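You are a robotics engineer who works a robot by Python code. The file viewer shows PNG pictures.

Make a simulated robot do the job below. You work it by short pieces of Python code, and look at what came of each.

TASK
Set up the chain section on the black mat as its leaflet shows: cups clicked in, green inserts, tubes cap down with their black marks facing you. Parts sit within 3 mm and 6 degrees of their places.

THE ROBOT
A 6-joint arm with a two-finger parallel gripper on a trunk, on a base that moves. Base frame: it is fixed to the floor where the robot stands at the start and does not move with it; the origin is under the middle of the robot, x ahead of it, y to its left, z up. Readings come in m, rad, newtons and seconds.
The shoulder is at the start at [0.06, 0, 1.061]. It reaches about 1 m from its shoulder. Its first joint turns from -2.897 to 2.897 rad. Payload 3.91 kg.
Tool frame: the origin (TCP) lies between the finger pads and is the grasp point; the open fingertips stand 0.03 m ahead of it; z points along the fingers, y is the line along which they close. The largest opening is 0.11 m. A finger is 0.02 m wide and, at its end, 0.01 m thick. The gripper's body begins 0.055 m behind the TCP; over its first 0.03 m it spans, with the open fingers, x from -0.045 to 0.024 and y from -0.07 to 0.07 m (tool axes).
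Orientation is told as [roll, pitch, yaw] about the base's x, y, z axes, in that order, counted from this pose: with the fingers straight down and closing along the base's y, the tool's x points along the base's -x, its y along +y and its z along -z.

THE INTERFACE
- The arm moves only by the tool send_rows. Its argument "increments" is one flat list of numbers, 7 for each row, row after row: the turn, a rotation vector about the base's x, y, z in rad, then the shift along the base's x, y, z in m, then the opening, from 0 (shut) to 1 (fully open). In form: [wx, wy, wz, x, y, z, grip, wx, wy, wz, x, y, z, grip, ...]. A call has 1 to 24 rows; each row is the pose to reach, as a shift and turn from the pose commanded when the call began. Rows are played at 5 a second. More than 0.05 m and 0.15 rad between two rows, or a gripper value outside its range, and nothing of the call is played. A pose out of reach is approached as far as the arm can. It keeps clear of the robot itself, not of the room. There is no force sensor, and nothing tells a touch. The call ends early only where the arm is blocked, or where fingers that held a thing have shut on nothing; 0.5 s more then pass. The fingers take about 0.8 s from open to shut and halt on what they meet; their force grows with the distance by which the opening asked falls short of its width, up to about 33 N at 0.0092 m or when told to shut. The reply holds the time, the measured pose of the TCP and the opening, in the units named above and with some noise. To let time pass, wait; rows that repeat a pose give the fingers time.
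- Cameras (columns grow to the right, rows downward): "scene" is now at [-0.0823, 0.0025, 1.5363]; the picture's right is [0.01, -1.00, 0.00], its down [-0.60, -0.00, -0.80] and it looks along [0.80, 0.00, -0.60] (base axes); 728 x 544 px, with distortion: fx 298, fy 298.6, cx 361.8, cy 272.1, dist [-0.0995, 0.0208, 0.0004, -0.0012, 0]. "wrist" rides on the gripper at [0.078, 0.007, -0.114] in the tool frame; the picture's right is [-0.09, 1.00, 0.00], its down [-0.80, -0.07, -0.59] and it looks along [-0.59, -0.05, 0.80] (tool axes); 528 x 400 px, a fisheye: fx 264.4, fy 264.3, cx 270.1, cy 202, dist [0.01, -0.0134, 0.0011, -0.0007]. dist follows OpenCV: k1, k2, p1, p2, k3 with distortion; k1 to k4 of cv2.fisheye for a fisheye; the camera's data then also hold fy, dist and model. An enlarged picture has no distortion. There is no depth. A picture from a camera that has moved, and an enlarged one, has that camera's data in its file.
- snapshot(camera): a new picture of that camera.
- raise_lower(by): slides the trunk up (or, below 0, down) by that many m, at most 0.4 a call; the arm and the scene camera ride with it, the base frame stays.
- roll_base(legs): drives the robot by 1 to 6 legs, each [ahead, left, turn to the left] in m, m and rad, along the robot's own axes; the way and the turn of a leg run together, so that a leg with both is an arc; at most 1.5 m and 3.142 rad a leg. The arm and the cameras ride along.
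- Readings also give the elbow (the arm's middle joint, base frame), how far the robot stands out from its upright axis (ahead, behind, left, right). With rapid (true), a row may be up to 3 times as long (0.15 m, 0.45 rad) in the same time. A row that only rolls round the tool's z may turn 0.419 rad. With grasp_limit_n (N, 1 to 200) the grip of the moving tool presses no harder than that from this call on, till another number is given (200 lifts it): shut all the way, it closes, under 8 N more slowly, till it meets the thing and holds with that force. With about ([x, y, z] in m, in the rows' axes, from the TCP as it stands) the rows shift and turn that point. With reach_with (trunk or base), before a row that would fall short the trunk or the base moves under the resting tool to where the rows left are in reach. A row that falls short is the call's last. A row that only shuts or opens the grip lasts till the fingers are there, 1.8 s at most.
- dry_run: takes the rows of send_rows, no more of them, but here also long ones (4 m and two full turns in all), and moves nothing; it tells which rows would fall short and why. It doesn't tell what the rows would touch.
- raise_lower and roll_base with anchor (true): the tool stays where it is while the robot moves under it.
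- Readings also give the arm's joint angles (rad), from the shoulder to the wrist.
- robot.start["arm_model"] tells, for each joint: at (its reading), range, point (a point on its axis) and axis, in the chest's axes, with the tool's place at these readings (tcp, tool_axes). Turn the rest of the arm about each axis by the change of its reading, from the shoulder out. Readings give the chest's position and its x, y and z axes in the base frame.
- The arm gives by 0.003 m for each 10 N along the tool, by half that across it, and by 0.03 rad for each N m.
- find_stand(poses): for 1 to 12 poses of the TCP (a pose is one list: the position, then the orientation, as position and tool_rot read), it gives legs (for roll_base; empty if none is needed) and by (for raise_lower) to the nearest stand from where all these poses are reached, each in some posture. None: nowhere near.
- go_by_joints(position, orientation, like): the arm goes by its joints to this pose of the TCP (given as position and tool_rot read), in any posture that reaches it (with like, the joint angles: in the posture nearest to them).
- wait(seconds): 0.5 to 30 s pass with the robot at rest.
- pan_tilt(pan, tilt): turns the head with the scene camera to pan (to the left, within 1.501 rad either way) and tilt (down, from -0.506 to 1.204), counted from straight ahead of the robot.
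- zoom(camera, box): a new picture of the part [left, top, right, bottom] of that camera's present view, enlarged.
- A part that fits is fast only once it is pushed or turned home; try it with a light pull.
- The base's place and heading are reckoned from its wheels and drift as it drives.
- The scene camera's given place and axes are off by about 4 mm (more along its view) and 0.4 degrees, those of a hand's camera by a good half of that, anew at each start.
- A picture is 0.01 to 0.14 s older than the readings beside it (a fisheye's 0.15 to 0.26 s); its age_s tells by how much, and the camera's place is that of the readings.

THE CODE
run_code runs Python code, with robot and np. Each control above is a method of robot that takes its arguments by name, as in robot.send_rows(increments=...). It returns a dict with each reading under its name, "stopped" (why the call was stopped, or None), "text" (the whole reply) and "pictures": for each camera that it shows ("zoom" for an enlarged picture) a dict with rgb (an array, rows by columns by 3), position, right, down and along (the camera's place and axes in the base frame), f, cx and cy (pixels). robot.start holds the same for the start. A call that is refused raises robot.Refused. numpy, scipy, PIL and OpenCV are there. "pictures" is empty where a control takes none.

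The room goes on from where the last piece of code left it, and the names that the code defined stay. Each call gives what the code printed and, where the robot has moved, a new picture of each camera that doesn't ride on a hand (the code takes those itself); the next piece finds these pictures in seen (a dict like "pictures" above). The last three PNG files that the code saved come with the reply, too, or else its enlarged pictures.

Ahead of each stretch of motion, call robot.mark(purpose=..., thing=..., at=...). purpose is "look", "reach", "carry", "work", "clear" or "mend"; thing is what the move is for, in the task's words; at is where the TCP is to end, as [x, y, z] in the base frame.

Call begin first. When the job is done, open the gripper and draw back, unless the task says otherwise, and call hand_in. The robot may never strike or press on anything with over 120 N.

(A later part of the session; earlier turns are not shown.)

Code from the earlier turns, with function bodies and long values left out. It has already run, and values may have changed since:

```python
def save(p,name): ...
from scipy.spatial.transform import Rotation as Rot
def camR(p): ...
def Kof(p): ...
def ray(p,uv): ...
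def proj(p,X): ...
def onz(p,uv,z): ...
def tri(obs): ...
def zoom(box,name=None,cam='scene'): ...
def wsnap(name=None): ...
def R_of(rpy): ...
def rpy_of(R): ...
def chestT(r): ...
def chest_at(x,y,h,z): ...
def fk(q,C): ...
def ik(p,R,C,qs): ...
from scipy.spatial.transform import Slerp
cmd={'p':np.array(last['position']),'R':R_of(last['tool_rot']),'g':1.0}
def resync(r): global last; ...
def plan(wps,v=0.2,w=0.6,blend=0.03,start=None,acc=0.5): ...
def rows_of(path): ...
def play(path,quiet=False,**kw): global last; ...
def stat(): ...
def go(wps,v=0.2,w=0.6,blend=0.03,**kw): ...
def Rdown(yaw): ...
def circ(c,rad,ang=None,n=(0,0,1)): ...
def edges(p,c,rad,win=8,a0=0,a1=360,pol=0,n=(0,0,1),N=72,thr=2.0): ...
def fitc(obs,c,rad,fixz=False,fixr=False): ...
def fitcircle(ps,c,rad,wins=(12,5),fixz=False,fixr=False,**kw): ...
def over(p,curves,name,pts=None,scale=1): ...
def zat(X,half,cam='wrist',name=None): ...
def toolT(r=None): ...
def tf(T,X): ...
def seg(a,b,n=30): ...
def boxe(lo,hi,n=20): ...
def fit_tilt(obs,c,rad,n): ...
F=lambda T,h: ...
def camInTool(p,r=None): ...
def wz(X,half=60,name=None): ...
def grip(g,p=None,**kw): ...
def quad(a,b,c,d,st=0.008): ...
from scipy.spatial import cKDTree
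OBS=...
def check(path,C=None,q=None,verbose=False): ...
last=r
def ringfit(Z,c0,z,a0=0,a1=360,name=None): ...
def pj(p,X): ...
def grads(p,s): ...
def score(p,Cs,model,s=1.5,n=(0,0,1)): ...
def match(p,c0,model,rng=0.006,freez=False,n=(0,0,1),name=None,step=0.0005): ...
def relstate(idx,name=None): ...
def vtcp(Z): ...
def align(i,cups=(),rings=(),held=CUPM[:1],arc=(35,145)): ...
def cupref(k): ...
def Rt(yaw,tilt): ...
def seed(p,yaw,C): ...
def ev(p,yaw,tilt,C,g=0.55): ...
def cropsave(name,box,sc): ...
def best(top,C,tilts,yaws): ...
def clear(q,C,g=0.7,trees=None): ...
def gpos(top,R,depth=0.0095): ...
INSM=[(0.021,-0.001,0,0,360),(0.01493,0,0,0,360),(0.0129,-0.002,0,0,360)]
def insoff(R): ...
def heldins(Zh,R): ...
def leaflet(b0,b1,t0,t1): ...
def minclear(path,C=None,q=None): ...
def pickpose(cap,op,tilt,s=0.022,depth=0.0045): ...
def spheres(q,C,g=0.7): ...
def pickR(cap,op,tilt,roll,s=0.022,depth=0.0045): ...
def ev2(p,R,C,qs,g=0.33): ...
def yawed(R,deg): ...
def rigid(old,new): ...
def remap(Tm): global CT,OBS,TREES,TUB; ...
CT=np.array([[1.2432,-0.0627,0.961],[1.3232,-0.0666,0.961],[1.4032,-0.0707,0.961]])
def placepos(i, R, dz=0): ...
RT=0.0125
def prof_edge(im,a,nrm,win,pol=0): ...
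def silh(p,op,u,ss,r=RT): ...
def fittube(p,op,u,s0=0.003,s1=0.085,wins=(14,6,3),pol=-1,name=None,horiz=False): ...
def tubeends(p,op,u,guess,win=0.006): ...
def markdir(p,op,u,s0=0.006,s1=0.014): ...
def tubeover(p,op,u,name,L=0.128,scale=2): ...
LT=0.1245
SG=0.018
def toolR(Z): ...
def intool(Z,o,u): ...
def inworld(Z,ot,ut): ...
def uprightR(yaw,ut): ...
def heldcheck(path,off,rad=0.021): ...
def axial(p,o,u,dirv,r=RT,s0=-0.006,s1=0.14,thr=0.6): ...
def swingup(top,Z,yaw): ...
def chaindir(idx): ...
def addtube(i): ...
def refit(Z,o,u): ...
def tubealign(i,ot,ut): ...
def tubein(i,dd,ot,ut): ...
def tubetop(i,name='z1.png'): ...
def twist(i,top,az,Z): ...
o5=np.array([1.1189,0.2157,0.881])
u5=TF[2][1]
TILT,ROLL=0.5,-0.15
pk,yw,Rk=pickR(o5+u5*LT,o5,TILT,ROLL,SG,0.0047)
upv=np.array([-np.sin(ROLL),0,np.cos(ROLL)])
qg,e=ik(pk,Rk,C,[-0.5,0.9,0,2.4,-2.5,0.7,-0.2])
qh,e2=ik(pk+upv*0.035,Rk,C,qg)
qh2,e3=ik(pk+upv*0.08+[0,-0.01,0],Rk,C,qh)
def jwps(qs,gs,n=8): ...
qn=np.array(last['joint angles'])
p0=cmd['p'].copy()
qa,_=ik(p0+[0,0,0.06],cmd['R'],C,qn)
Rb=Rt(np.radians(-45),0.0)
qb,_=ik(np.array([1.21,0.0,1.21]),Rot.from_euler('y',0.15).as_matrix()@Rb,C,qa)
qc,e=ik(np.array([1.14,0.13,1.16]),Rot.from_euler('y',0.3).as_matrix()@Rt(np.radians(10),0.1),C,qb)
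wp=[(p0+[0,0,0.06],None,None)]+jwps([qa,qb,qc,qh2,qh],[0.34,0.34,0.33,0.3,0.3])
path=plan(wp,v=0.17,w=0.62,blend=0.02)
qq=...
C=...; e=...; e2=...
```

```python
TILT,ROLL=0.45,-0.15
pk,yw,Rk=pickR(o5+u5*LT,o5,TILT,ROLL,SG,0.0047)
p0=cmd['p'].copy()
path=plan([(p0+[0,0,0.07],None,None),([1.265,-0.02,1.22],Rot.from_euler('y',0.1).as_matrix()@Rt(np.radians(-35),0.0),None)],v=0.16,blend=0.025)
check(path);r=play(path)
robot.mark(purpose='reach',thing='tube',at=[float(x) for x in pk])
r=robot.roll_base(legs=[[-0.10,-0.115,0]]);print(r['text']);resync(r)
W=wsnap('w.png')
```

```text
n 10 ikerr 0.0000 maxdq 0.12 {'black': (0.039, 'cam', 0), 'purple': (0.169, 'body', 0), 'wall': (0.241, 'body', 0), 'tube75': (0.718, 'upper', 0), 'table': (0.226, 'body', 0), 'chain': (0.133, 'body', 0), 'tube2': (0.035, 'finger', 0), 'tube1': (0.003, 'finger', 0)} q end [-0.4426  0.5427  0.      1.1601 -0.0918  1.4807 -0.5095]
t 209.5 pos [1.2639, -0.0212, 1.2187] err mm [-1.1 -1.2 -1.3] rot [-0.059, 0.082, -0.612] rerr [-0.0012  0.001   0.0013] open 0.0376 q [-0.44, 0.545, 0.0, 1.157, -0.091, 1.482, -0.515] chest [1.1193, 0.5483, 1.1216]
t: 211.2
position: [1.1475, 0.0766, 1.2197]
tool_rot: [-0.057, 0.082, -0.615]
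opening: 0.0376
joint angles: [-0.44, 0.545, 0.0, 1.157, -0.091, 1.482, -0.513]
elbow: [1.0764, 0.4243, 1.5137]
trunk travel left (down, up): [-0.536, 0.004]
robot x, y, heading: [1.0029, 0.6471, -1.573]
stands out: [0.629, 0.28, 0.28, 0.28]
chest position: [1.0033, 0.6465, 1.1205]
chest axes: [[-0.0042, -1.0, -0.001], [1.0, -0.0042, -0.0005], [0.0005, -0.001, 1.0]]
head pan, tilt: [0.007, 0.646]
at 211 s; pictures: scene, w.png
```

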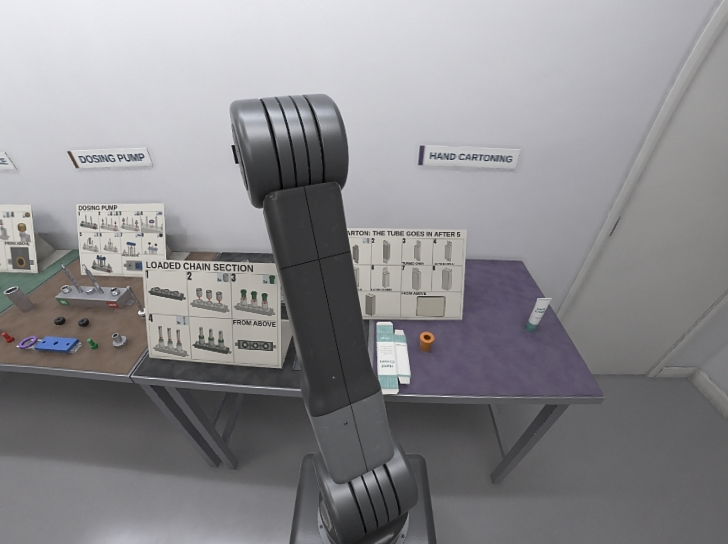

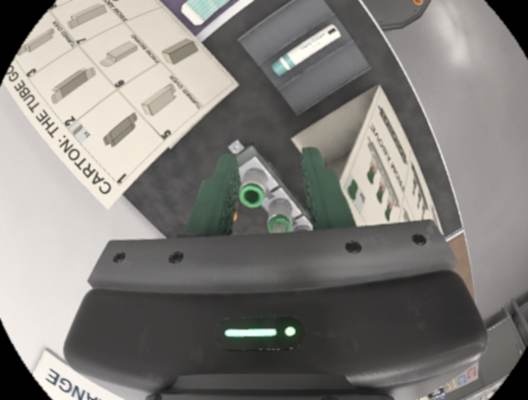

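```python
Zk=wz(CT[0],35);c,s=match(Zk,CT[0],INSM,rng=0.01);print(c-CT[0],s)
Z=wz(o5+u5*0.06,50,'z1.png');o2,u2,e=fittube(Z,o5,u5,s0=0.008,s1=0.085,horiz=True,wins=(20,8,3));print(o2,u2,e)
print('purple corner',onz(W,(109,207),1.13),onz(W,(238,85),0.869),'black base',onz(W,[(292,138),(379,85)],0.869))
C=chestT(last)
def Rroll(a,R): return Rot.from_euler('y',a).as_matrix()@R
path=plan([([1.125,0.14,1.15],Rroll(0.22,Rt(np.radians(20),0.08)),0.32),(pk+upv*0.11+[-0.012,-0.005,0],Rroll(0.2,Rt(np.radians(80),0.33)),0.31),(pk+upv*0.035,Rk,0.31)],v=0.14,w=0.65,blend=0.025)
qq=np.array(last['joint angles'])
for p,R,g in path:
    qq,e=ik(p,R,C,qq);o_=clear(qq,C,g);print(p,round(e,4),qq,o_['black'],o_['purple'][0])
print(robot.dry_run(increments=rows_of(path[-23:]+[(pk,Rk,0.3)]))['text'])
```

```text
[-0.0031  0.0009  0.    ] 3.7414079348034868
[1.1139 0.2159 0.8814] [-0.0454 -0.999   0.    ] 0.0008353431977343659
purple corner [ 1.0844 -0.1178  1.13  ] [1.0862 0.0257 0.869 ] black base [[1.224  0.0369 0.869 ]
 [1.2367 0.2254 0.869 ]]
[1.1469 0.0783 1.2179] 0.0 [-0.4428  0.5453  0.      1.1609 -0.0955  1.482  -0.534 ] (0.087, 'finger') 0.185
[1.1451 0.0833 1.2124] 0.0 [-0.4484  0.5413  0.      1.1859 -0.1076  1.4724 -0.6011] (0.088, 'finger') 0.186
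[1.1423 0.0912 1.2036] 0.0 [-0.4578  0.5347  0.      1.2268 -0.128   1.4549 -0.7058] (0.092, 'finger') 0.187
[1.1393 0.0996 1.1944] 0.0 [-0.4686  0.5275  0.      1.2713 -0.1512  1.4332 -0.8139] (0.097, 'finger') 0.189
[1.1364 0.108  1.1852] 0.0 [-0.4802  0.5201  0.      1.3173 -0.1759  1.4084 -0.9194] (0.095, 'finger') 0.191
[1.1334 0.1163 1.176 ] 0.0 [-0.4924  0.5123  0.      1.3647 -0.2019  1.3803 -1.0224] (0.094, 'finger') 0.193
[1.1304 0.1247 1.1668] 0.0 [-0.5051  0.5043  0.      1.4134 -0.2291  1.3491 -1.1228] (0.084, 'body') 0.195
[1.1275 0.1331 1.1576] 0.0 [-0.5183  0.4961  0.      1.4634 -0.2574  1.3148 -1.2204] (0.074, 'body') 0.198
[1.1255 0.1411 1.1462] 0.0 [-0.5336  0.4892  0.      1.5197 -0.2887  1.2656 -1.3102] (0.067, 'body') 0.199
[1.1253 0.1485 1.131 ] 0.0 [-0.5517  0.4855  0.      1.585  -0.325   1.1931 -1.3877] (0.063, 'body') 0.199
[1.1255 0.1557 1.1148] 0.0 [-0.5697  0.4844  0.      1.6523 -0.3647  1.1124 -1.4581] (0.066, 'body') 0.198
[1.1257 0.1629 1.0985] 0.0 [-0.5865  0.4857  0.      1.7192 -0.4081  1.0288 -1.5229] (0.069, 'body') 0.198
[1.1259 0.1701 1.0823] 0.0 [-0.6016  0.4898  0.      1.7856 -0.457   0.9425 -1.5811] (0.069, 'body') 0.197
[1.1261 0.1773 1.0661] 0.0 [-0.6145  0.4971  0.      1.8516 -0.5141  0.8534 -1.6308] (0.069, 'body') 0.197
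[1.1264 0.1845 1.0499] 0.0 [-0.6243  0.5081  0.      1.9173 -0.5833  0.7616 -1.669 ] (0.07, 'body') 0.197
[1.1266 0.1917 1.0337] 0.0 [-0.6294  0.5232  0.      1.9831 -0.6717  0.6675 -1.6904] (0.072, 'body') 0.197
[1.1268 0.198  1.0154] 0.0 [-0.6242  0.5489  0.      2.0515 -0.8061  0.5634 -1.6573] (0.073, 'body') 0.195
[1.1271 0.2013 0.9906] 0.0 [-0.5876  0.6     0.      2.1273 -1.0848  0.441  -1.4577] (0.07, 'body') 0.187
[1.1274 0.2031 0.9642] 0.0 [-0.5016  0.6656  0.      2.1874 -1.559   0.3587 -1.0873] (0.065, 'body') 0.176
[1.1275 0.2042 0.9475] 0.0 [-0.4364  0.7114  0.      2.2034 -1.8878  0.3479 -0.8386] (0.062, 'body') 0.17
[1.1276 0.2046 0.942 ] 0.0 [-0.4166  0.7275  0.      2.2052 -1.9885  0.3509 -0.7635] (0.061, 'body') 0.168
every row is in reach
at 211 s; pictures: scene, z1.png
```

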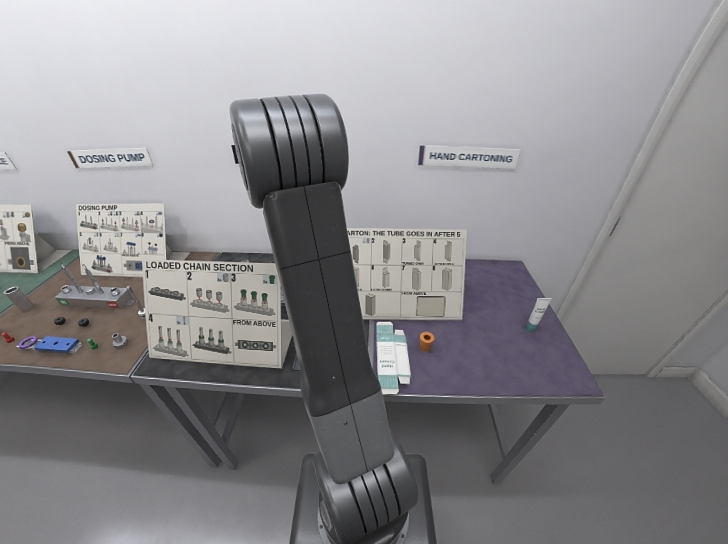

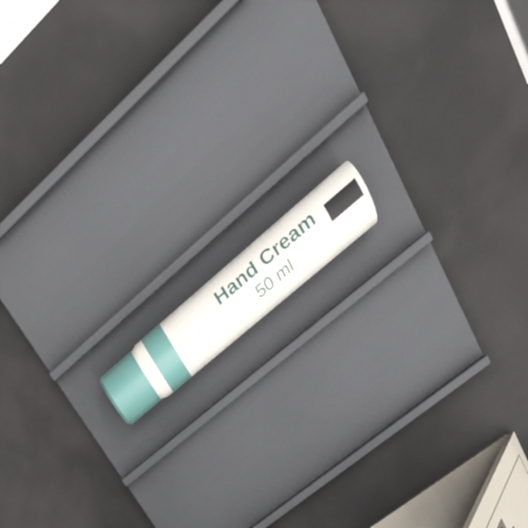

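```python
sh=np.array([-0.004,0.001,0]);OBS={k:v+sh for k,v in OBS.items()};TREES={k:cKDTree(v) for k,v in OBS.items()};CT=CT+[-0.0035,0.001,0];o5=o5+sh
pk,yw,Rk=pickR(o5+u5*LT,o5,TILT,ROLL,SG,0.0047)
def plan2(wps,v=0.15,w=0.62,wq=1.0,blend=0.025):
    dense=[(cmd['p'],cmd['R'],cmd['g'])]+plan(wps,v=v/5,w=w/5,blend=blend,acc=0.1);C=chestT(last);q=np.array(last['joint angles']);Q=[]
    for p,R,g in dense: q,_=ik(p,R,C,q);Q.append(q)
    P=np.array([d[0] for d in dense]);RR=Rot.from_matrix([d[1] for d in dense]);G=np.array([d[2] for d in dense])
    dt=np.max([np.linalg.norm(np.diff(P,axis=0),axis=1)/v,(RR[1:]*RR[:-1].inv()).magnitude()/w,np.abs(np.diff(Q,axis=0)).max(1)/wq],0)+1e-6
    s=np.r_[0,np.cumsum(dt)];ta=0.5;Tt=s[-1]+ta;n=int(np.ceil(Tt/0.2));t=np.arange(1,n+1)/n*Tt
    sv=np.clip(np.where(t<ta,0.5/ta*t**2,np.where(t>Tt-ta,s[-1]-0.5/ta*(Tt-t)**2,t-ta/2)),0,s[-1]);sl=Slerp(s,RR)
    return [(np.array([np.interp(a,s,P[:,k]) for k in range(3)]),sl(a).as_matrix(),float(np.interp(a,s,G))) for a in sv]
path=plan2([([1.121,0.14,1.15],Rroll(0.22,Rt(np.radians(20),0.08)),0.32),(pk+upv*0.11+[-0.012,-0.005,0],Rroll(0.2,Rt(np.radians(80),0.36)),0.31),(pk+upv*0.035,Rk,0.31)])
check(path);r=play(path)
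W=wsnap('w.png');Z=wz(o5+u5*0.06,105)
o2,u2,e=fittube(Z,o5,u5,s0=0.008,s1=0.085,horiz=True);o2,m=refit(Z,o2,u2);print(o2,u2,e)
tubeover(Z,o2,u2,'z1.png',LT,1)
print(pickR(o2+u2*LT,o2,TILT,ROLL,SG,0.0047)[0]-vtcp(Z),pk-cmd['p'])
```

```text
n 25 ikerr 0.0000 maxdq 0.20 {'black': (0.061, 'body', 24), 'purple': (0.168, 'finger', 24), 'wall': (0.365, 'body', 0), 'tube75': (0.632, 'body', 22), 'table': (0.095, 'body', 24), 'chain': (0.248, 'body', 14), 'tube2': (0.294, 'body', 10), 'tube1': (0.248, 'body', 9)} q end [-0.4017  0.7255  0.      2.2113 -2.0168  0.3498 -0.7489]
t 216.9 pos [1.1249, 0.2071, 0.9407] err mm [ 1.292   1.5268 -1.2707] rot [0.167, 0.44, 1.598] rerr [0.0046 0.0008 0.0007] open 0.0347 q [-0.405, 0.726, 0.0, 2.211, -2.009, 0.347, -0.756] chest [1.0032, 0.6467, 1.1205]
refit 1.0003 -0.0 [ 0.   0.1 -0.1  0.1] mark [-0.206   0.0086  0.9785] 31.250000000000004
[1.1175 0.2167 0.8794] [-0.0418 -0.9991  0.    ] 5.637851296924623e-14
[-0.0048 -0.0022 -0.0357] [-0.0052  0.     -0.0346]
at 217 s; pictures: scene, w.png, z1.png
```

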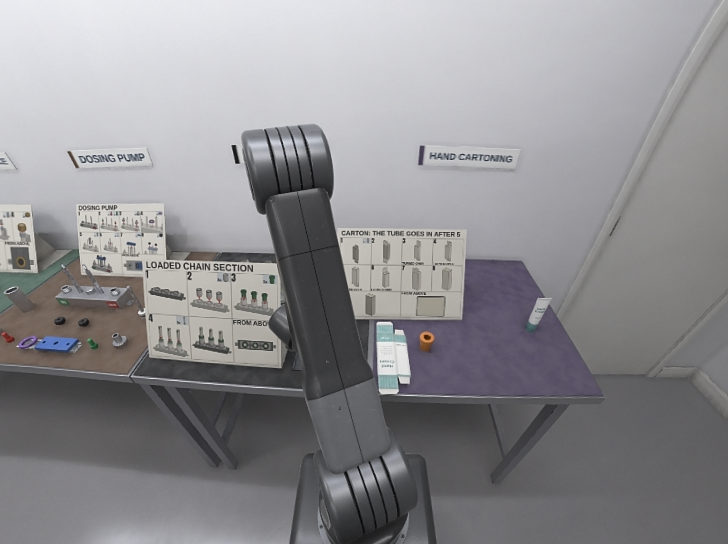

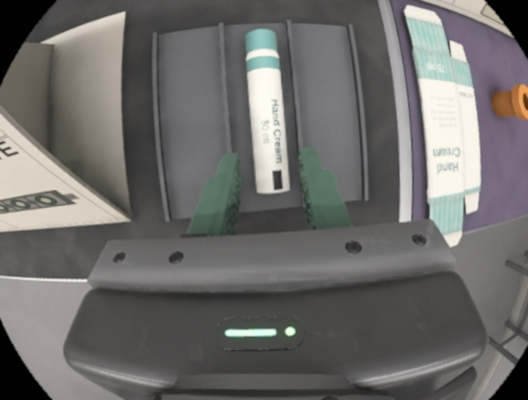

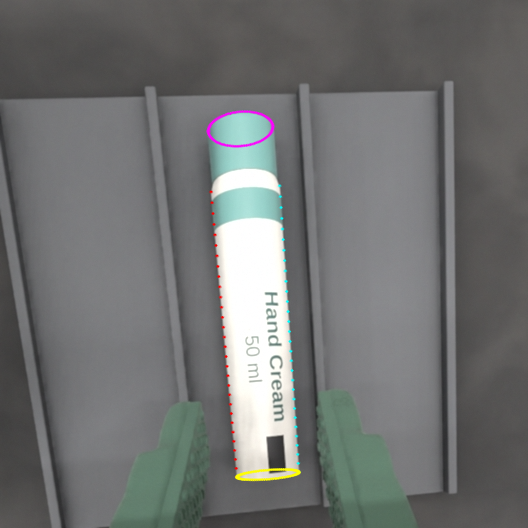

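```python
tgt=cmd['p']+pickR(o2+u2*LT,o2,TILT,ROLL,SG,0.0047)[0]-vtcp(Z)
r=go([(tgt+upv*0.0005+[-0.0005,0,0],None,0.31)],v=0.045)
Z=wz(o2+u2*0.06,105,'z1.png');o2,u2,e=fittube(Z,o2,u2,s0=0.04,s1=0.085,horiz=True);o2,m=refit(Z,o2,u2)
d=pickR(o2+u2*LT,o2,TILT,ROLL,SG,0.005)[0]-vtcp(Z);print(o2,u2,e,d)
assert np.linalg.norm(d)<0.004
r=grip(0.0,cmd['p']+d*[1,0,1],grasp_limit_n=15)
Z=wz(o2+u2*0.06,105,'z2.png');o2,u2,e=fittube(Z,o2,u2,s0=0.04,s1=0.085,horiz=True);o2,m=refit(Z,o2,u2);ot,ut=intool(Z,o2,u2);print(o2,u2,e,ot,ut)
Rq=uprightR(np.radians(-37),ut); hov=CT[0]+[0,0,0.014]-Rq@(ot+ut*LT)+[-0.001,0.001,0]
p0=cmd['p'].copy()
path=plan2([(p0+upv*0.04,None,None),(p0+upv*0.12+[-0.012,-0.008,0],Rroll(0.2,Rt(np.radians(75),0.3)),None),([1.125,0.12,1.14],Rroll(0.12,Rt(np.radians(5),-0.2)),None),([1.165,0.01,1.19],Rt(np.radians(-30),-0.8),None),(hov+[-0.008,0.003,0.055],Rq,None),(hov+[0,0,0.02],Rq,None),(hov,Rq,None)],blend=0.02)
q=check(path);heldcheck(path,[ot+ut*s for s in np.linspace(0,LT,6)],RT);check(plan([(hov-[0,0,0.07],None,None)],start=path[-1],v=0.05),q=q)
print(minclear(path),min((p+R@(ot+ut*LT))[2] for p,R,g in path[4:]));print(robot.dry_run(increments=rows_of(path[::-2][::-1]+[(hov-[0,0,0.07],Rq,0)]))['text'])
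```

```text
t 218.6 pos [1.1188, 0.2045, 0.9075] err mm [0.411  1.1334 0.7282] rot [0.167, 0.44, 1.598] rerr [0.0046 0.0008 0.0007] open 0.0347 q [-0.34, 0.834, 0.0, 2.187, -2.271, 0.382, -0.543] chest [1.0032, 0.6465, 1.1205]
refit 1.0002 1e-05 [0.  0.1 0.  0. ] mark [-0.2048  0.0097  0.9787] 31.5
[1.1149 0.2167 0.8797] [-0.0473 -0.9989  0.    ] 5.377642775528102e-14 [ 0.0004  0.0006 -0.0004]
t 220.2 pos [1.119, 0.204, 0.9064] err mm [0.1987 0.6334 0.0644] rot [0.165, 0.442, 1.599] rerr [ 0.0026 -0.0011  0.0026] open 0.0232 q [-0.342, 0.834, 0.0, 2.189, -2.278, 0.387, -0.532] chest [1.0034, 0.6466, 1.1205]
refit 0.9978 0.00015 [ 0.1  0.   0.  -0.2] mark [-0.2021  0.01    0.9793] 30.25
[1.1177 0.2163 0.8804] [-0.0493 -0.9988  0.    ] 5.898059818321144e-14 [-0.0209 -0.0002  0.0188] [0.9008 0.0053 0.434 ]
n 34 ikerr 0.0000 maxdq 0.20 {'black': (0.036, 'body', 31), 'purple': (0.06, 'body', 33), 'wall': (0.275, 'finger', 31), 'tube75': (0.583, 'cam', 23), 'table': (0.065, 'body', 0), 'chain': (0.146, 'body', 33), 'tube2': (0.137, 'finger', 33), 'tube1': (0.068, 'finger', 33)} q end [-0.1466  0.7913  0.      1.3054  1.4865  0.6885 -1.874 ]
held {'black': (0.049, 23), 'purple': (0.057, 0), 'wall': (0.293, 32), 'tube75': (0.57, 17), 'chain': (0.011, 33), 'tube2': (0.136, 33), 'tube1': (0.056, 33)}
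n 10 ikerr 0.0000 maxdq 0.03 {'black': (0.035, 'body', 3), 'purple': (0.034, 'body', 9), 'wall': (0.275, 'finger', 0), 'tube75': (0.575, 'wristR', 8), 'table': (0.105, 'cam', 9), 'chain': (0.088, 'body', 9), 'tube2': (0.129, 'finger', 5), 'tube1': (0.052, 'finger', 5)} q end [-0.1272  0.9203  0.      1.3149  1.6419  0.7037 -2.0903]
0.036 0.9370054103807202
every row is in reach
at 220 s; pictures: scene, z1.png, z2.png
```

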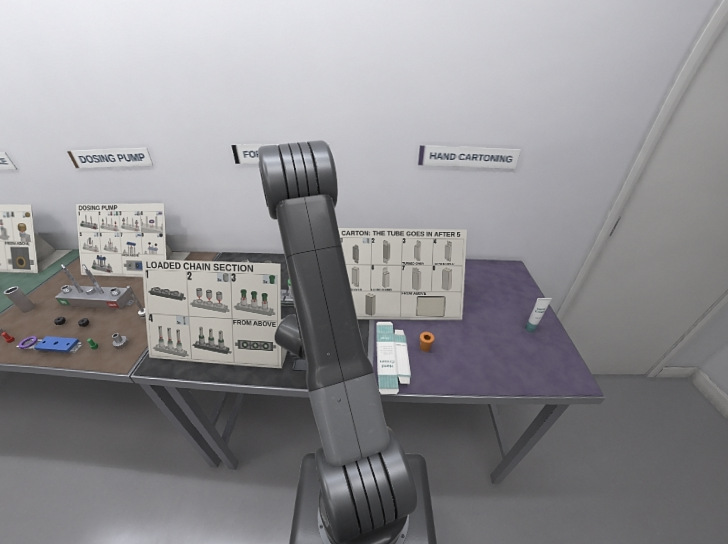

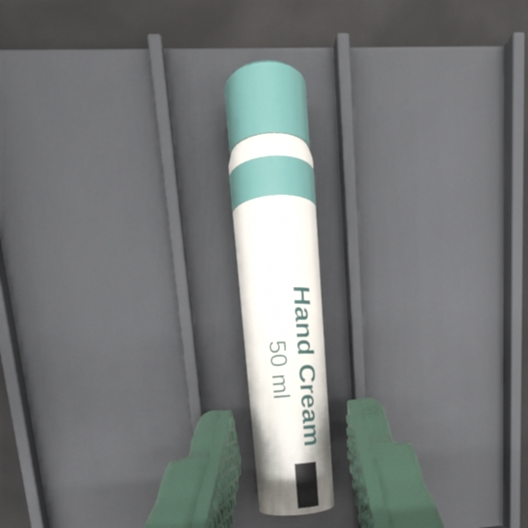

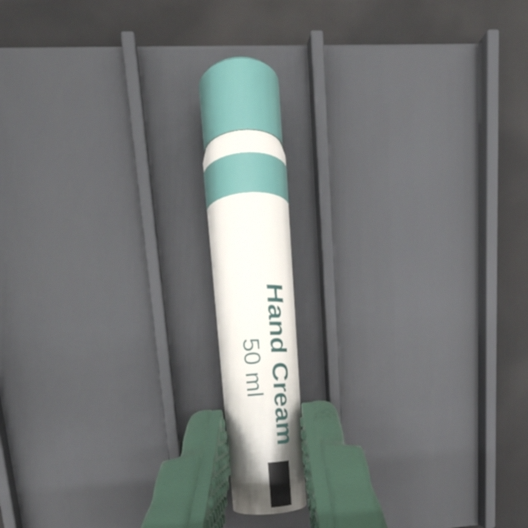

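```python
robot.mark(purpose='carry',thing='tube',at=[float(x) for x in hov-[0,0,0.068]])
r=play(path)
dd=tubealign(0,ot,ut)
```

```text
t 228.0 pos [1.2182, -0.045, 1.089] err mm [ 0.2207 -0.0573  0.1742] rot [-0.022, -1.121, -0.627] rerr [-0.0029  0.0031 -0.0009] open 0.0231 q [-0.147, 0.789, 0.0, 1.311, 1.491, 0.688, -1.881] chest [1.003, 0.646, 1.1205]
refit 0.9999 1e-05 [ 0.   0.   0.1 -0.1] mark [-0.5476  0.8367 -0.0017] 31.250000000000004
u [-0.002  -0.0033 -0.9999] insert [ 1.2412 -0.062   0.9617] 2.38 [ 1.242  -0.0627  0.961 ] 2.3 tip [ 1.2409 -0.0611  0.9771] to go [  0.3351  -0.8835 -15.4159] [  1.146   -1.5749 -16.1234]
at 228 s; pictures: scene, w.png, z2.png
```

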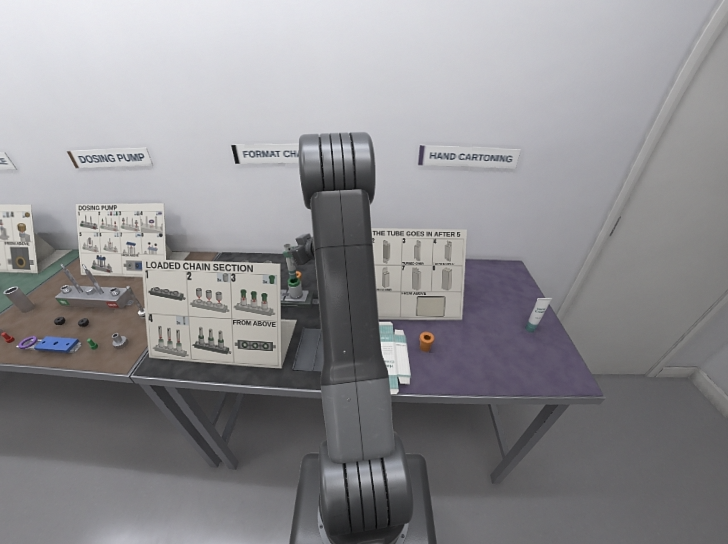

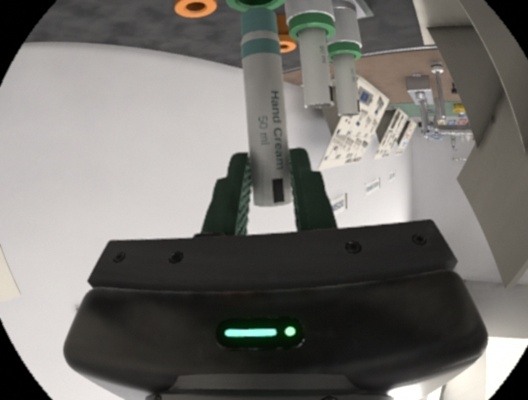

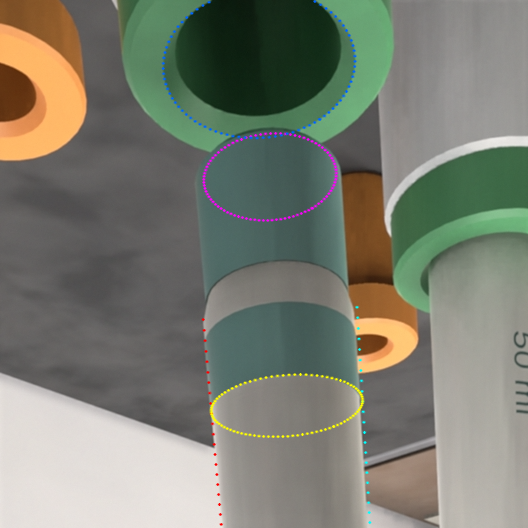

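```python
CT=CT+np.array([1.2412,-0.062,0.961])-CT[0]
o,c,Zi,az0=tubein(0,dd,ot,ut)
zat(CT[0]+[0,0,0.02],30,'scene','z1.png');
```

```text
t 229.7 pos [1.2193, -0.0456, 1.0627] err mm [ 0.5802  0.5719 -0.3562] rot [-0.022, -1.121, -0.626] rerr [-0.0029  0.0031  0.0001] open 0.0231 q [-0.14, 0.838, 0.0, 1.314, 1.55, 0.689, -1.965] chest [1.003, 0.646, 1.1205]
entry [-1.2924 -0.156  -0.512 ] 2.29
t 231.7 pos [1.218, -0.0458, 1.0191] err mm [0.0556 0.4655 1.5438] rot [-0.02, -1.122, -0.625] rerr [-0.0028  0.0018  0.0029] open 0.0231 q [-0.127, 0.92, 0.0, 1.318, 1.648, 0.703, -2.1] chest [1.002, 0.6463, 1.1217]
[ 1.2301 -0.0535  0.9635] 1.508558781159412 [ 1.2405 -0.061   1.0304] stands out [ 0.0104 -0.0075  0.0669]
mark 122.96408714901101 31.5
at 232 s; pictures: scene, w.png, z2.png, z1.png
```

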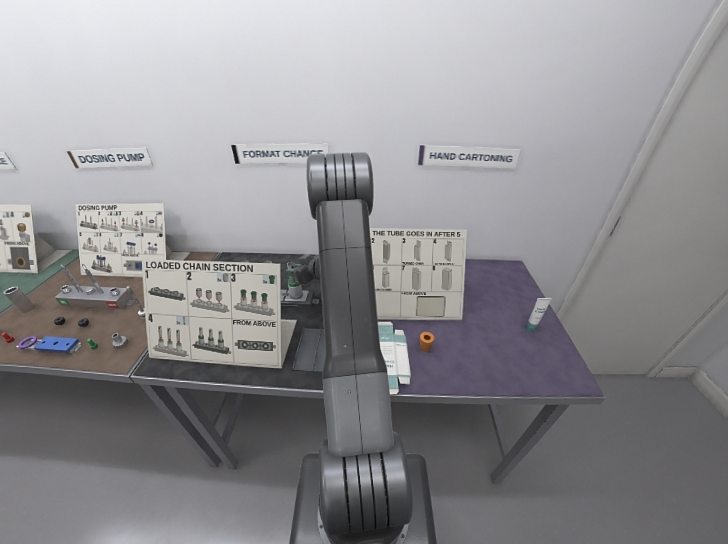

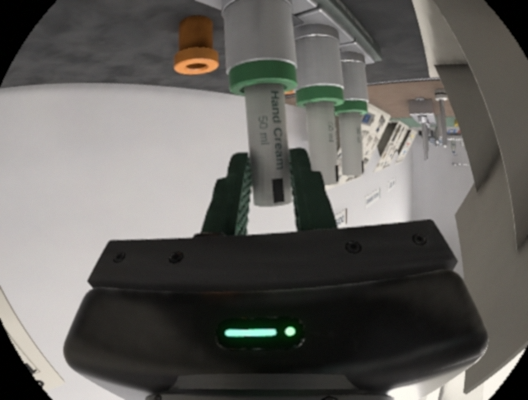

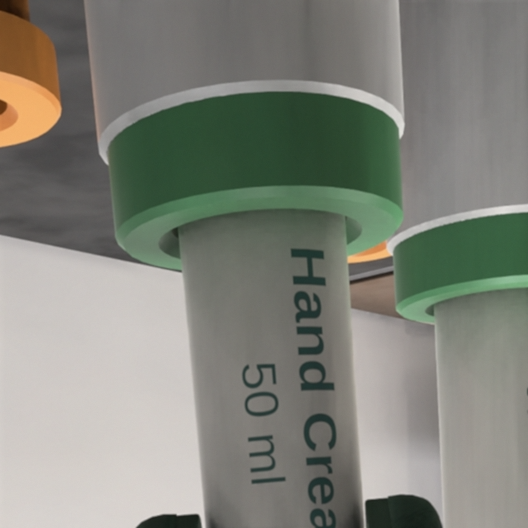

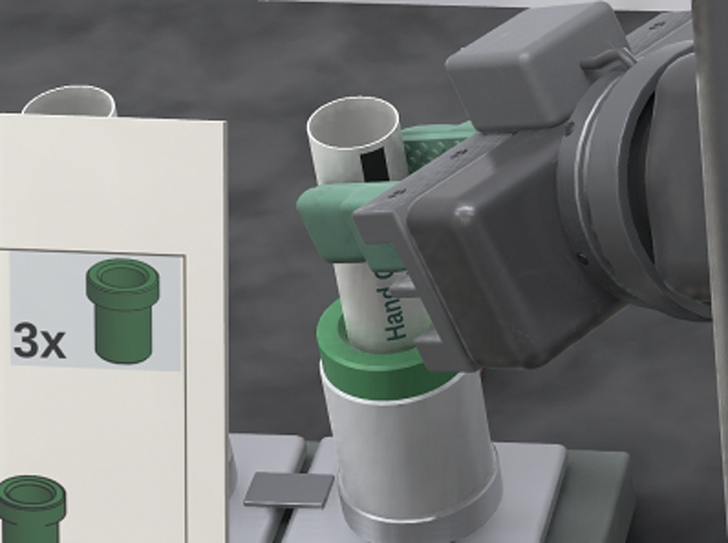

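```python
robot.mark(purpose='reach',thing='tube',at=[1.2405,-0.061,1.037])
r=swingup(np.r_[o[:2],1.031],Zi,np.radians(-38))
W=wsnap('w.png');top,az,Z=tubetop(0)
Zk=wz(CT[1],50,'z2.png');print(match(Zk,CT[1],INSM[:2],rng=0.005))
```

```text
n 14 ikerr 0.0000 maxdq 0.24 {'black': (0.046, 'body', 2), 'purple': (0.035, 'body', 0), 'wall': (0.229, 'body', 13), 'tube75': (0.576, 'wristR', 0), 'table': (0.109, 'cam', 0), 'chain': (0.089, 'body', 0), 'tube2': (0.103, 'body', 13), 'tube1': (0.045, 'finger', 12)} q end [-0.4511  1.0558  0.      0.7554 -0.0017  1.3293 -0.4603]
t 235.6 pos [1.2393, -0.0604, 1.0361] err mm [ 0.6514  1.6606 -0.9   ] rot [0.001, 0.004, -0.662] rerr [0.0032 0.0025 0.0012] open 0.0401 q [-0.45, 1.051, 0.0, 0.761, -0.002, 1.33, -0.463] chest [1.0033, 0.6464, 1.1214]
insert [ 1.2413 -0.0617  0.9617] 2.35 top [ 1.2418 -0.0622  1.0312] 4.55 top-vtcp [-0.2581 -0.1704 -5.4571] mark az 122.8 width 32.8
(array([ 1.3161, -0.0637,  0.961 ]), np.float64(1.117898133280251))
at 236 s; pictures: scene, w.png, z1.png, z2.png
```

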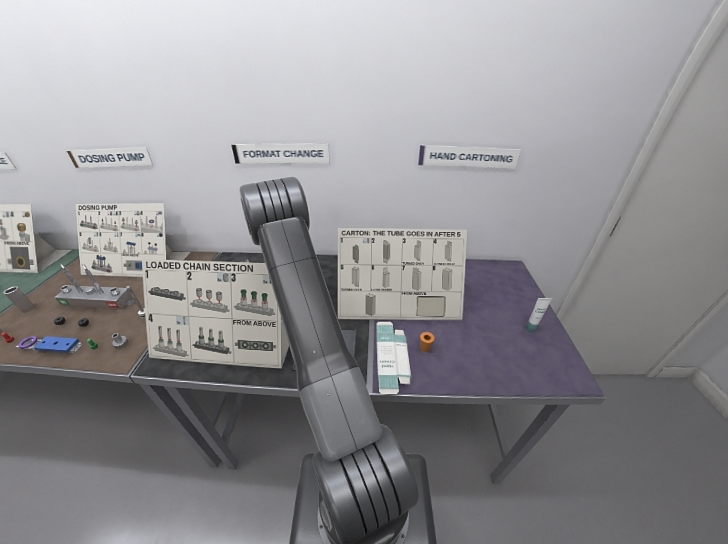

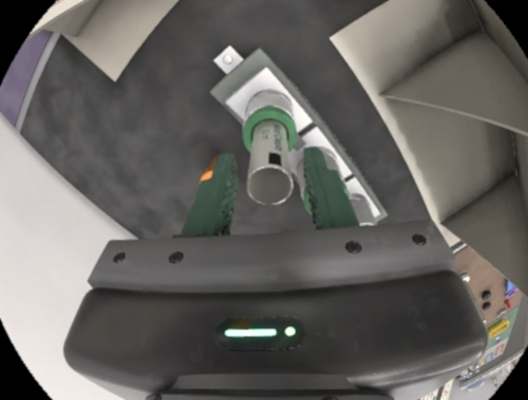

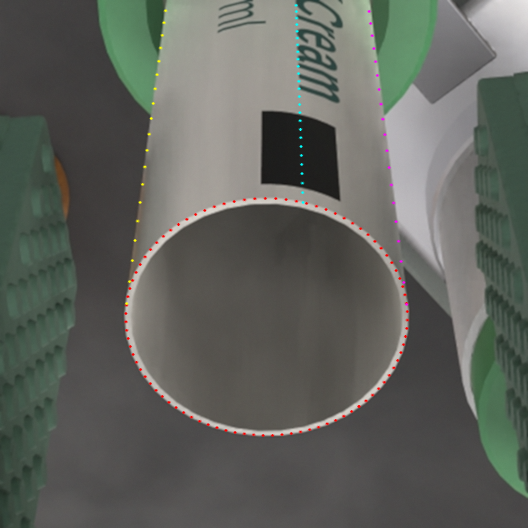

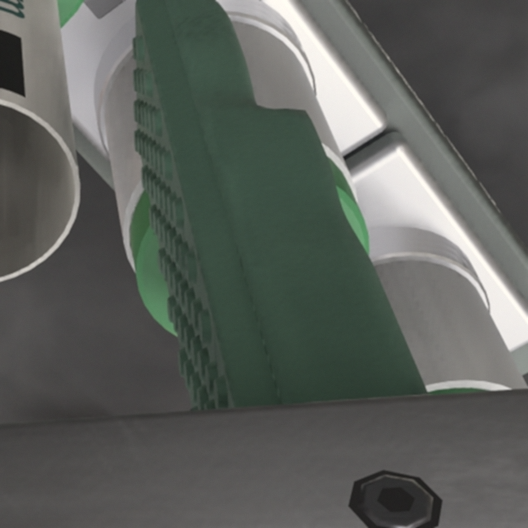

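```python
e_=onz(W,[(259,48),(388,215)],0.886);fa_=np.degrees(np.arctan2(*(e_[1]-e_[0])[[1,0]]))+90;print(e_,fa_);assert abs(fa_-87.1)<1.5
AZ=87.15
top,az,Z=twist(0,top,az,Z);chaindir([0,1,2])
```

```text
[[ 1.1875 -0.0259  0.886 ]
 [ 1.4556 -0.0372  0.886 ]] 87.59215929572592
t 237.5 pos [1.2391, -0.0615, 1.0364] err mm [ 0.6579  0.6969 -0.6   ] rot [0.001, 0.004, -0.662] rerr [0.0032 0.0025 0.0012] open 0.0236 q [-0.449, 1.052, 0.0, 0.759, -0.002, 1.33, -0.464] chest [1.0033, 0.6463, 1.1214]
after closing 123.11360333141985 32.5
n 8 ikerr 0.0000 maxdq 0.12 {'black': (0.037, 'cam', 6), 'purple': (0.091, 'body', 3), 'wall': (0.229, 'body', 0), 'tube75': (0.678, 'upper', 0), 'table': (0.22, 'body', 0), 'chain': (0.127, 'body', 0), 'tube2': (0.098, 'body', 3), 'tube1': (0.031, 'finger', 7)} q end [-0.4488  1.0543  0.      0.7565 -0.0011  1.3292  0.162 ]
t 239.4 pos [1.2393, -0.0612, 1.0364] err mm [ 0.8579  0.9969 -0.6   ] rot [-0.003, 0.005, -1.284] rerr [0.004  0.0043 0.0039] open 0.0231 q [-0.45, 1.054, 0.0, 0.759, -0.003, 1.333, 0.159] chest [1.0033, 0.6463, 1.1214]
t 240.2 pos [1.2387, -0.0612, 1.0363] err mm [ 0.2579  0.9969 -0.7   ] rot [-0.002, 0.0, -1.284] rerr [-0.0006  0.0019  0.0039] open 0.0375 q [-0.449, 1.051, 0.0, 0.764, -0.002, 1.326, 0.159] chest [1.0033, 0.6463, 1.1214]
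insert [ 1.2404 -0.0627  0.9618] 2.54 top [ 1.2399 -0.0631  1.0313] 3.95 top-vtcp [ 0.0427  0.2203 -5.2295] mark az 87.4 width 32.5
0 [ 1.2406 -0.063   0.961 ] 2.12
1 [ 1.3212 -0.0672  0.961 ] 2.08
2 [ 1.4008 -0.0716  0.961 ] 2.47
front az 86.92968607876311
at 240 s; pictures: scene, z2.png, w.png, z1.png
```

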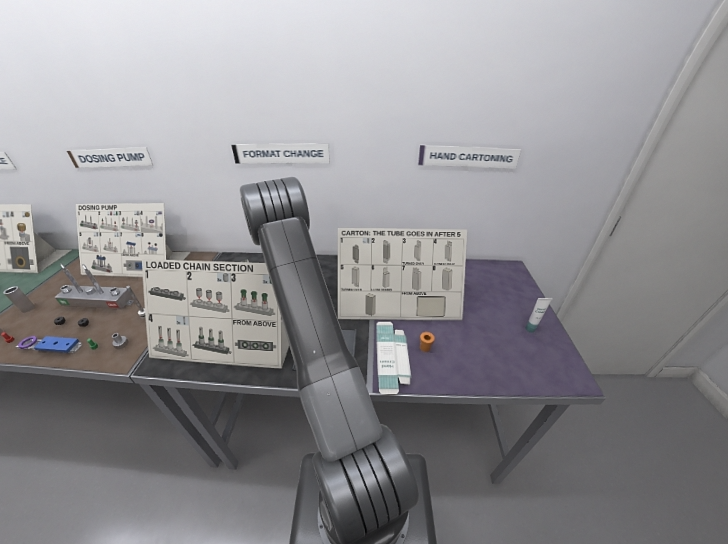

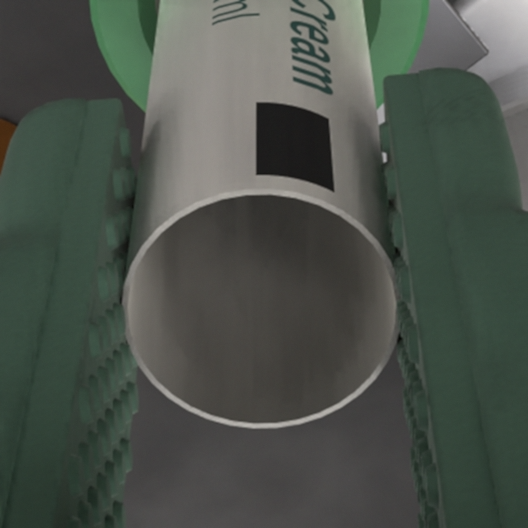

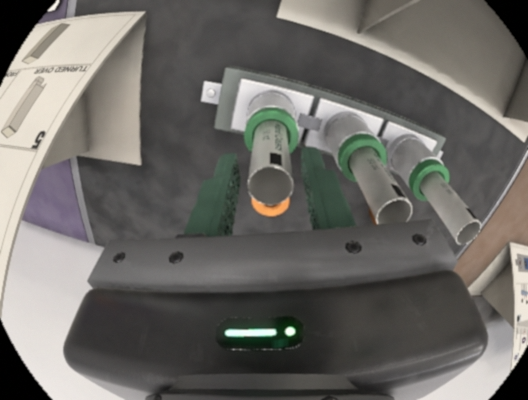

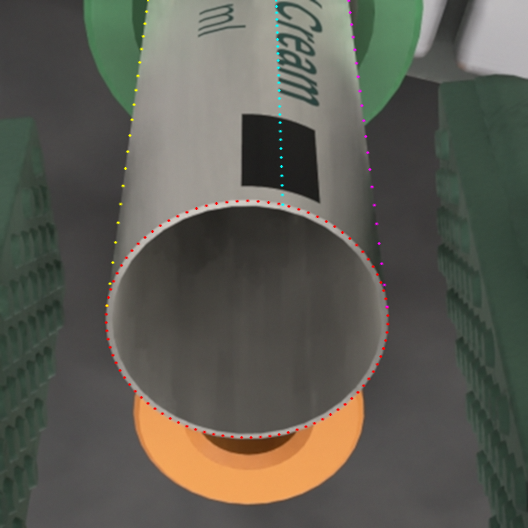

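```python
for i in (1,2): tubetop(i)
p0=cmd['p'].copy()
robot.mark(purpose='clear',thing='chain section',at=[1.13,0.05,1.21])
path=plan([(p0+[0,0,0.065],None,None),([1.20,-0.03,1.18],None,0.7),([1.13,0.05,1.21],Rdown(np.radians(-85)),1.0)],v=0.15,blend=0.022)
check(path);r=play(path,grasp_limit_n=200)
W=wsnap('w.png')
for i in range(3): tubetop(i)
wz(CT[1]+[0,0,0.01],70,'z1.png');zoom([255,250,345,317],'z2.png');
```

```text
insert [ 1.3206 -0.0667  0.9623] 2.32 top [ 1.3206 -0.0672  1.0318] 4.23 top-vtcp [80.7802 -3.8815 -4.6744] mark az 86.8 width 32.5
insert [ 1.3995 -0.0711  0.9626] 2.73 top [ 1.3994 -0.0713  1.0321] 4.77 top-vtcp [159.5953  -7.9927  -4.3572] mark az 90.7 width 22.8
n 12 ikerr 0.0000 maxdq 0.09 {'black': (0.04, 'cam', 0), 'purple': (0.094, 'body', 0), 'wall': (0.241, 'body', 0), 'tube75': (0.624, 'finger', 11), 'table': (0.225, 'body', 0), 'chain': (0.132, 'body', 0), 'tube2': (0.105, 'body', 0), 'tube1': (0.032, 'finger', 0)} q end [-0.3578  0.5839  0.      1.1043 -0.0009  1.4517  0.2665]
t 243.0 pos [1.1297, 0.0509, 1.2084] err mm [-0.3  0.9 -1.6] rot [0.001, -0.006, -1.483] rerr [-0.0059 -0.0015  0.0005] open 0.1085 q [-0.356, 0.581, 0.0, 1.11, 0.002, 1.447, 0.262] chest [1.0021, 0.6456, 1.1214]
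insert [ 1.2407 -0.0602  0.9633] 2.74 top [ 1.2402 -0.06    1.0328] 4.59 top-vtcp [ 108.5302 -109.4658 -176.4237] mark az 87.7 width 31.3
insert [ 1.3275 -0.0702  0.9511] 1.61 top [ 1.3298 -0.0695  1.0206] 0.55 top-vtcp [ 198.0674 -118.8901 -188.5694] mark az -172.8 width 35.2
insert [ 1.3988 -0.0682  0.9643] 3.03 top [ 1.3981 -0.0683  1.0338] 3.61 top-vtcp [ 266.4556 -117.7171 -175.4031] mark az 87.5 width 30.2
at 243 s; pictures: scene, w.png, z1.png, z2.png
```

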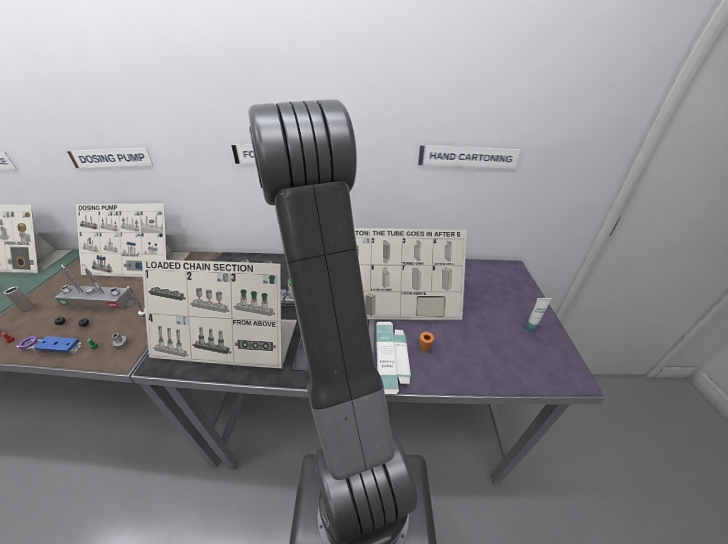

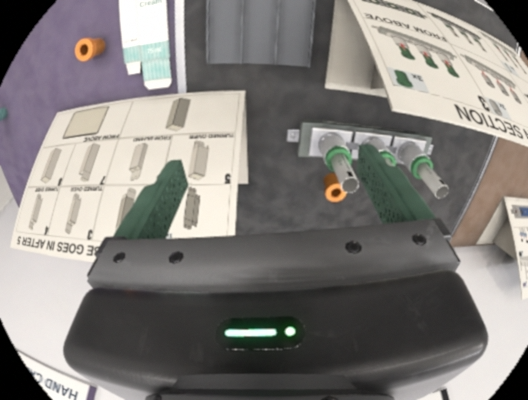

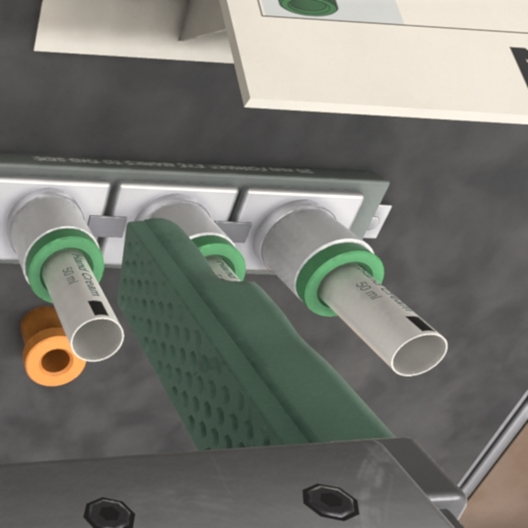

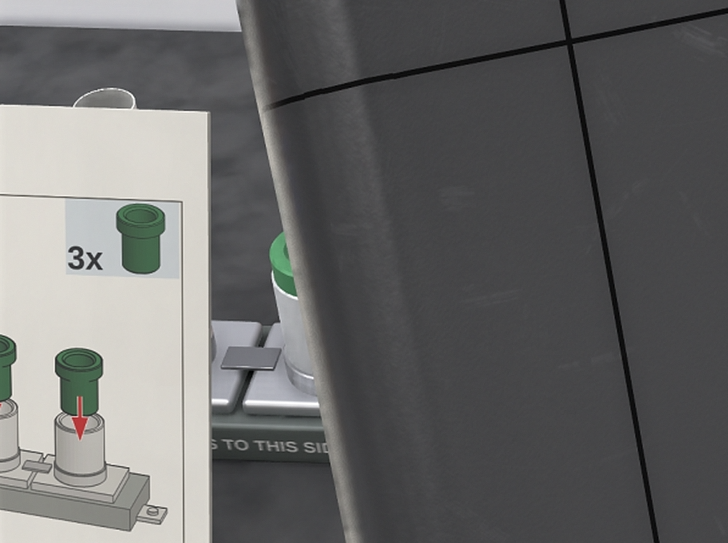

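Request:
hand_in()

```text
Handed in.
```

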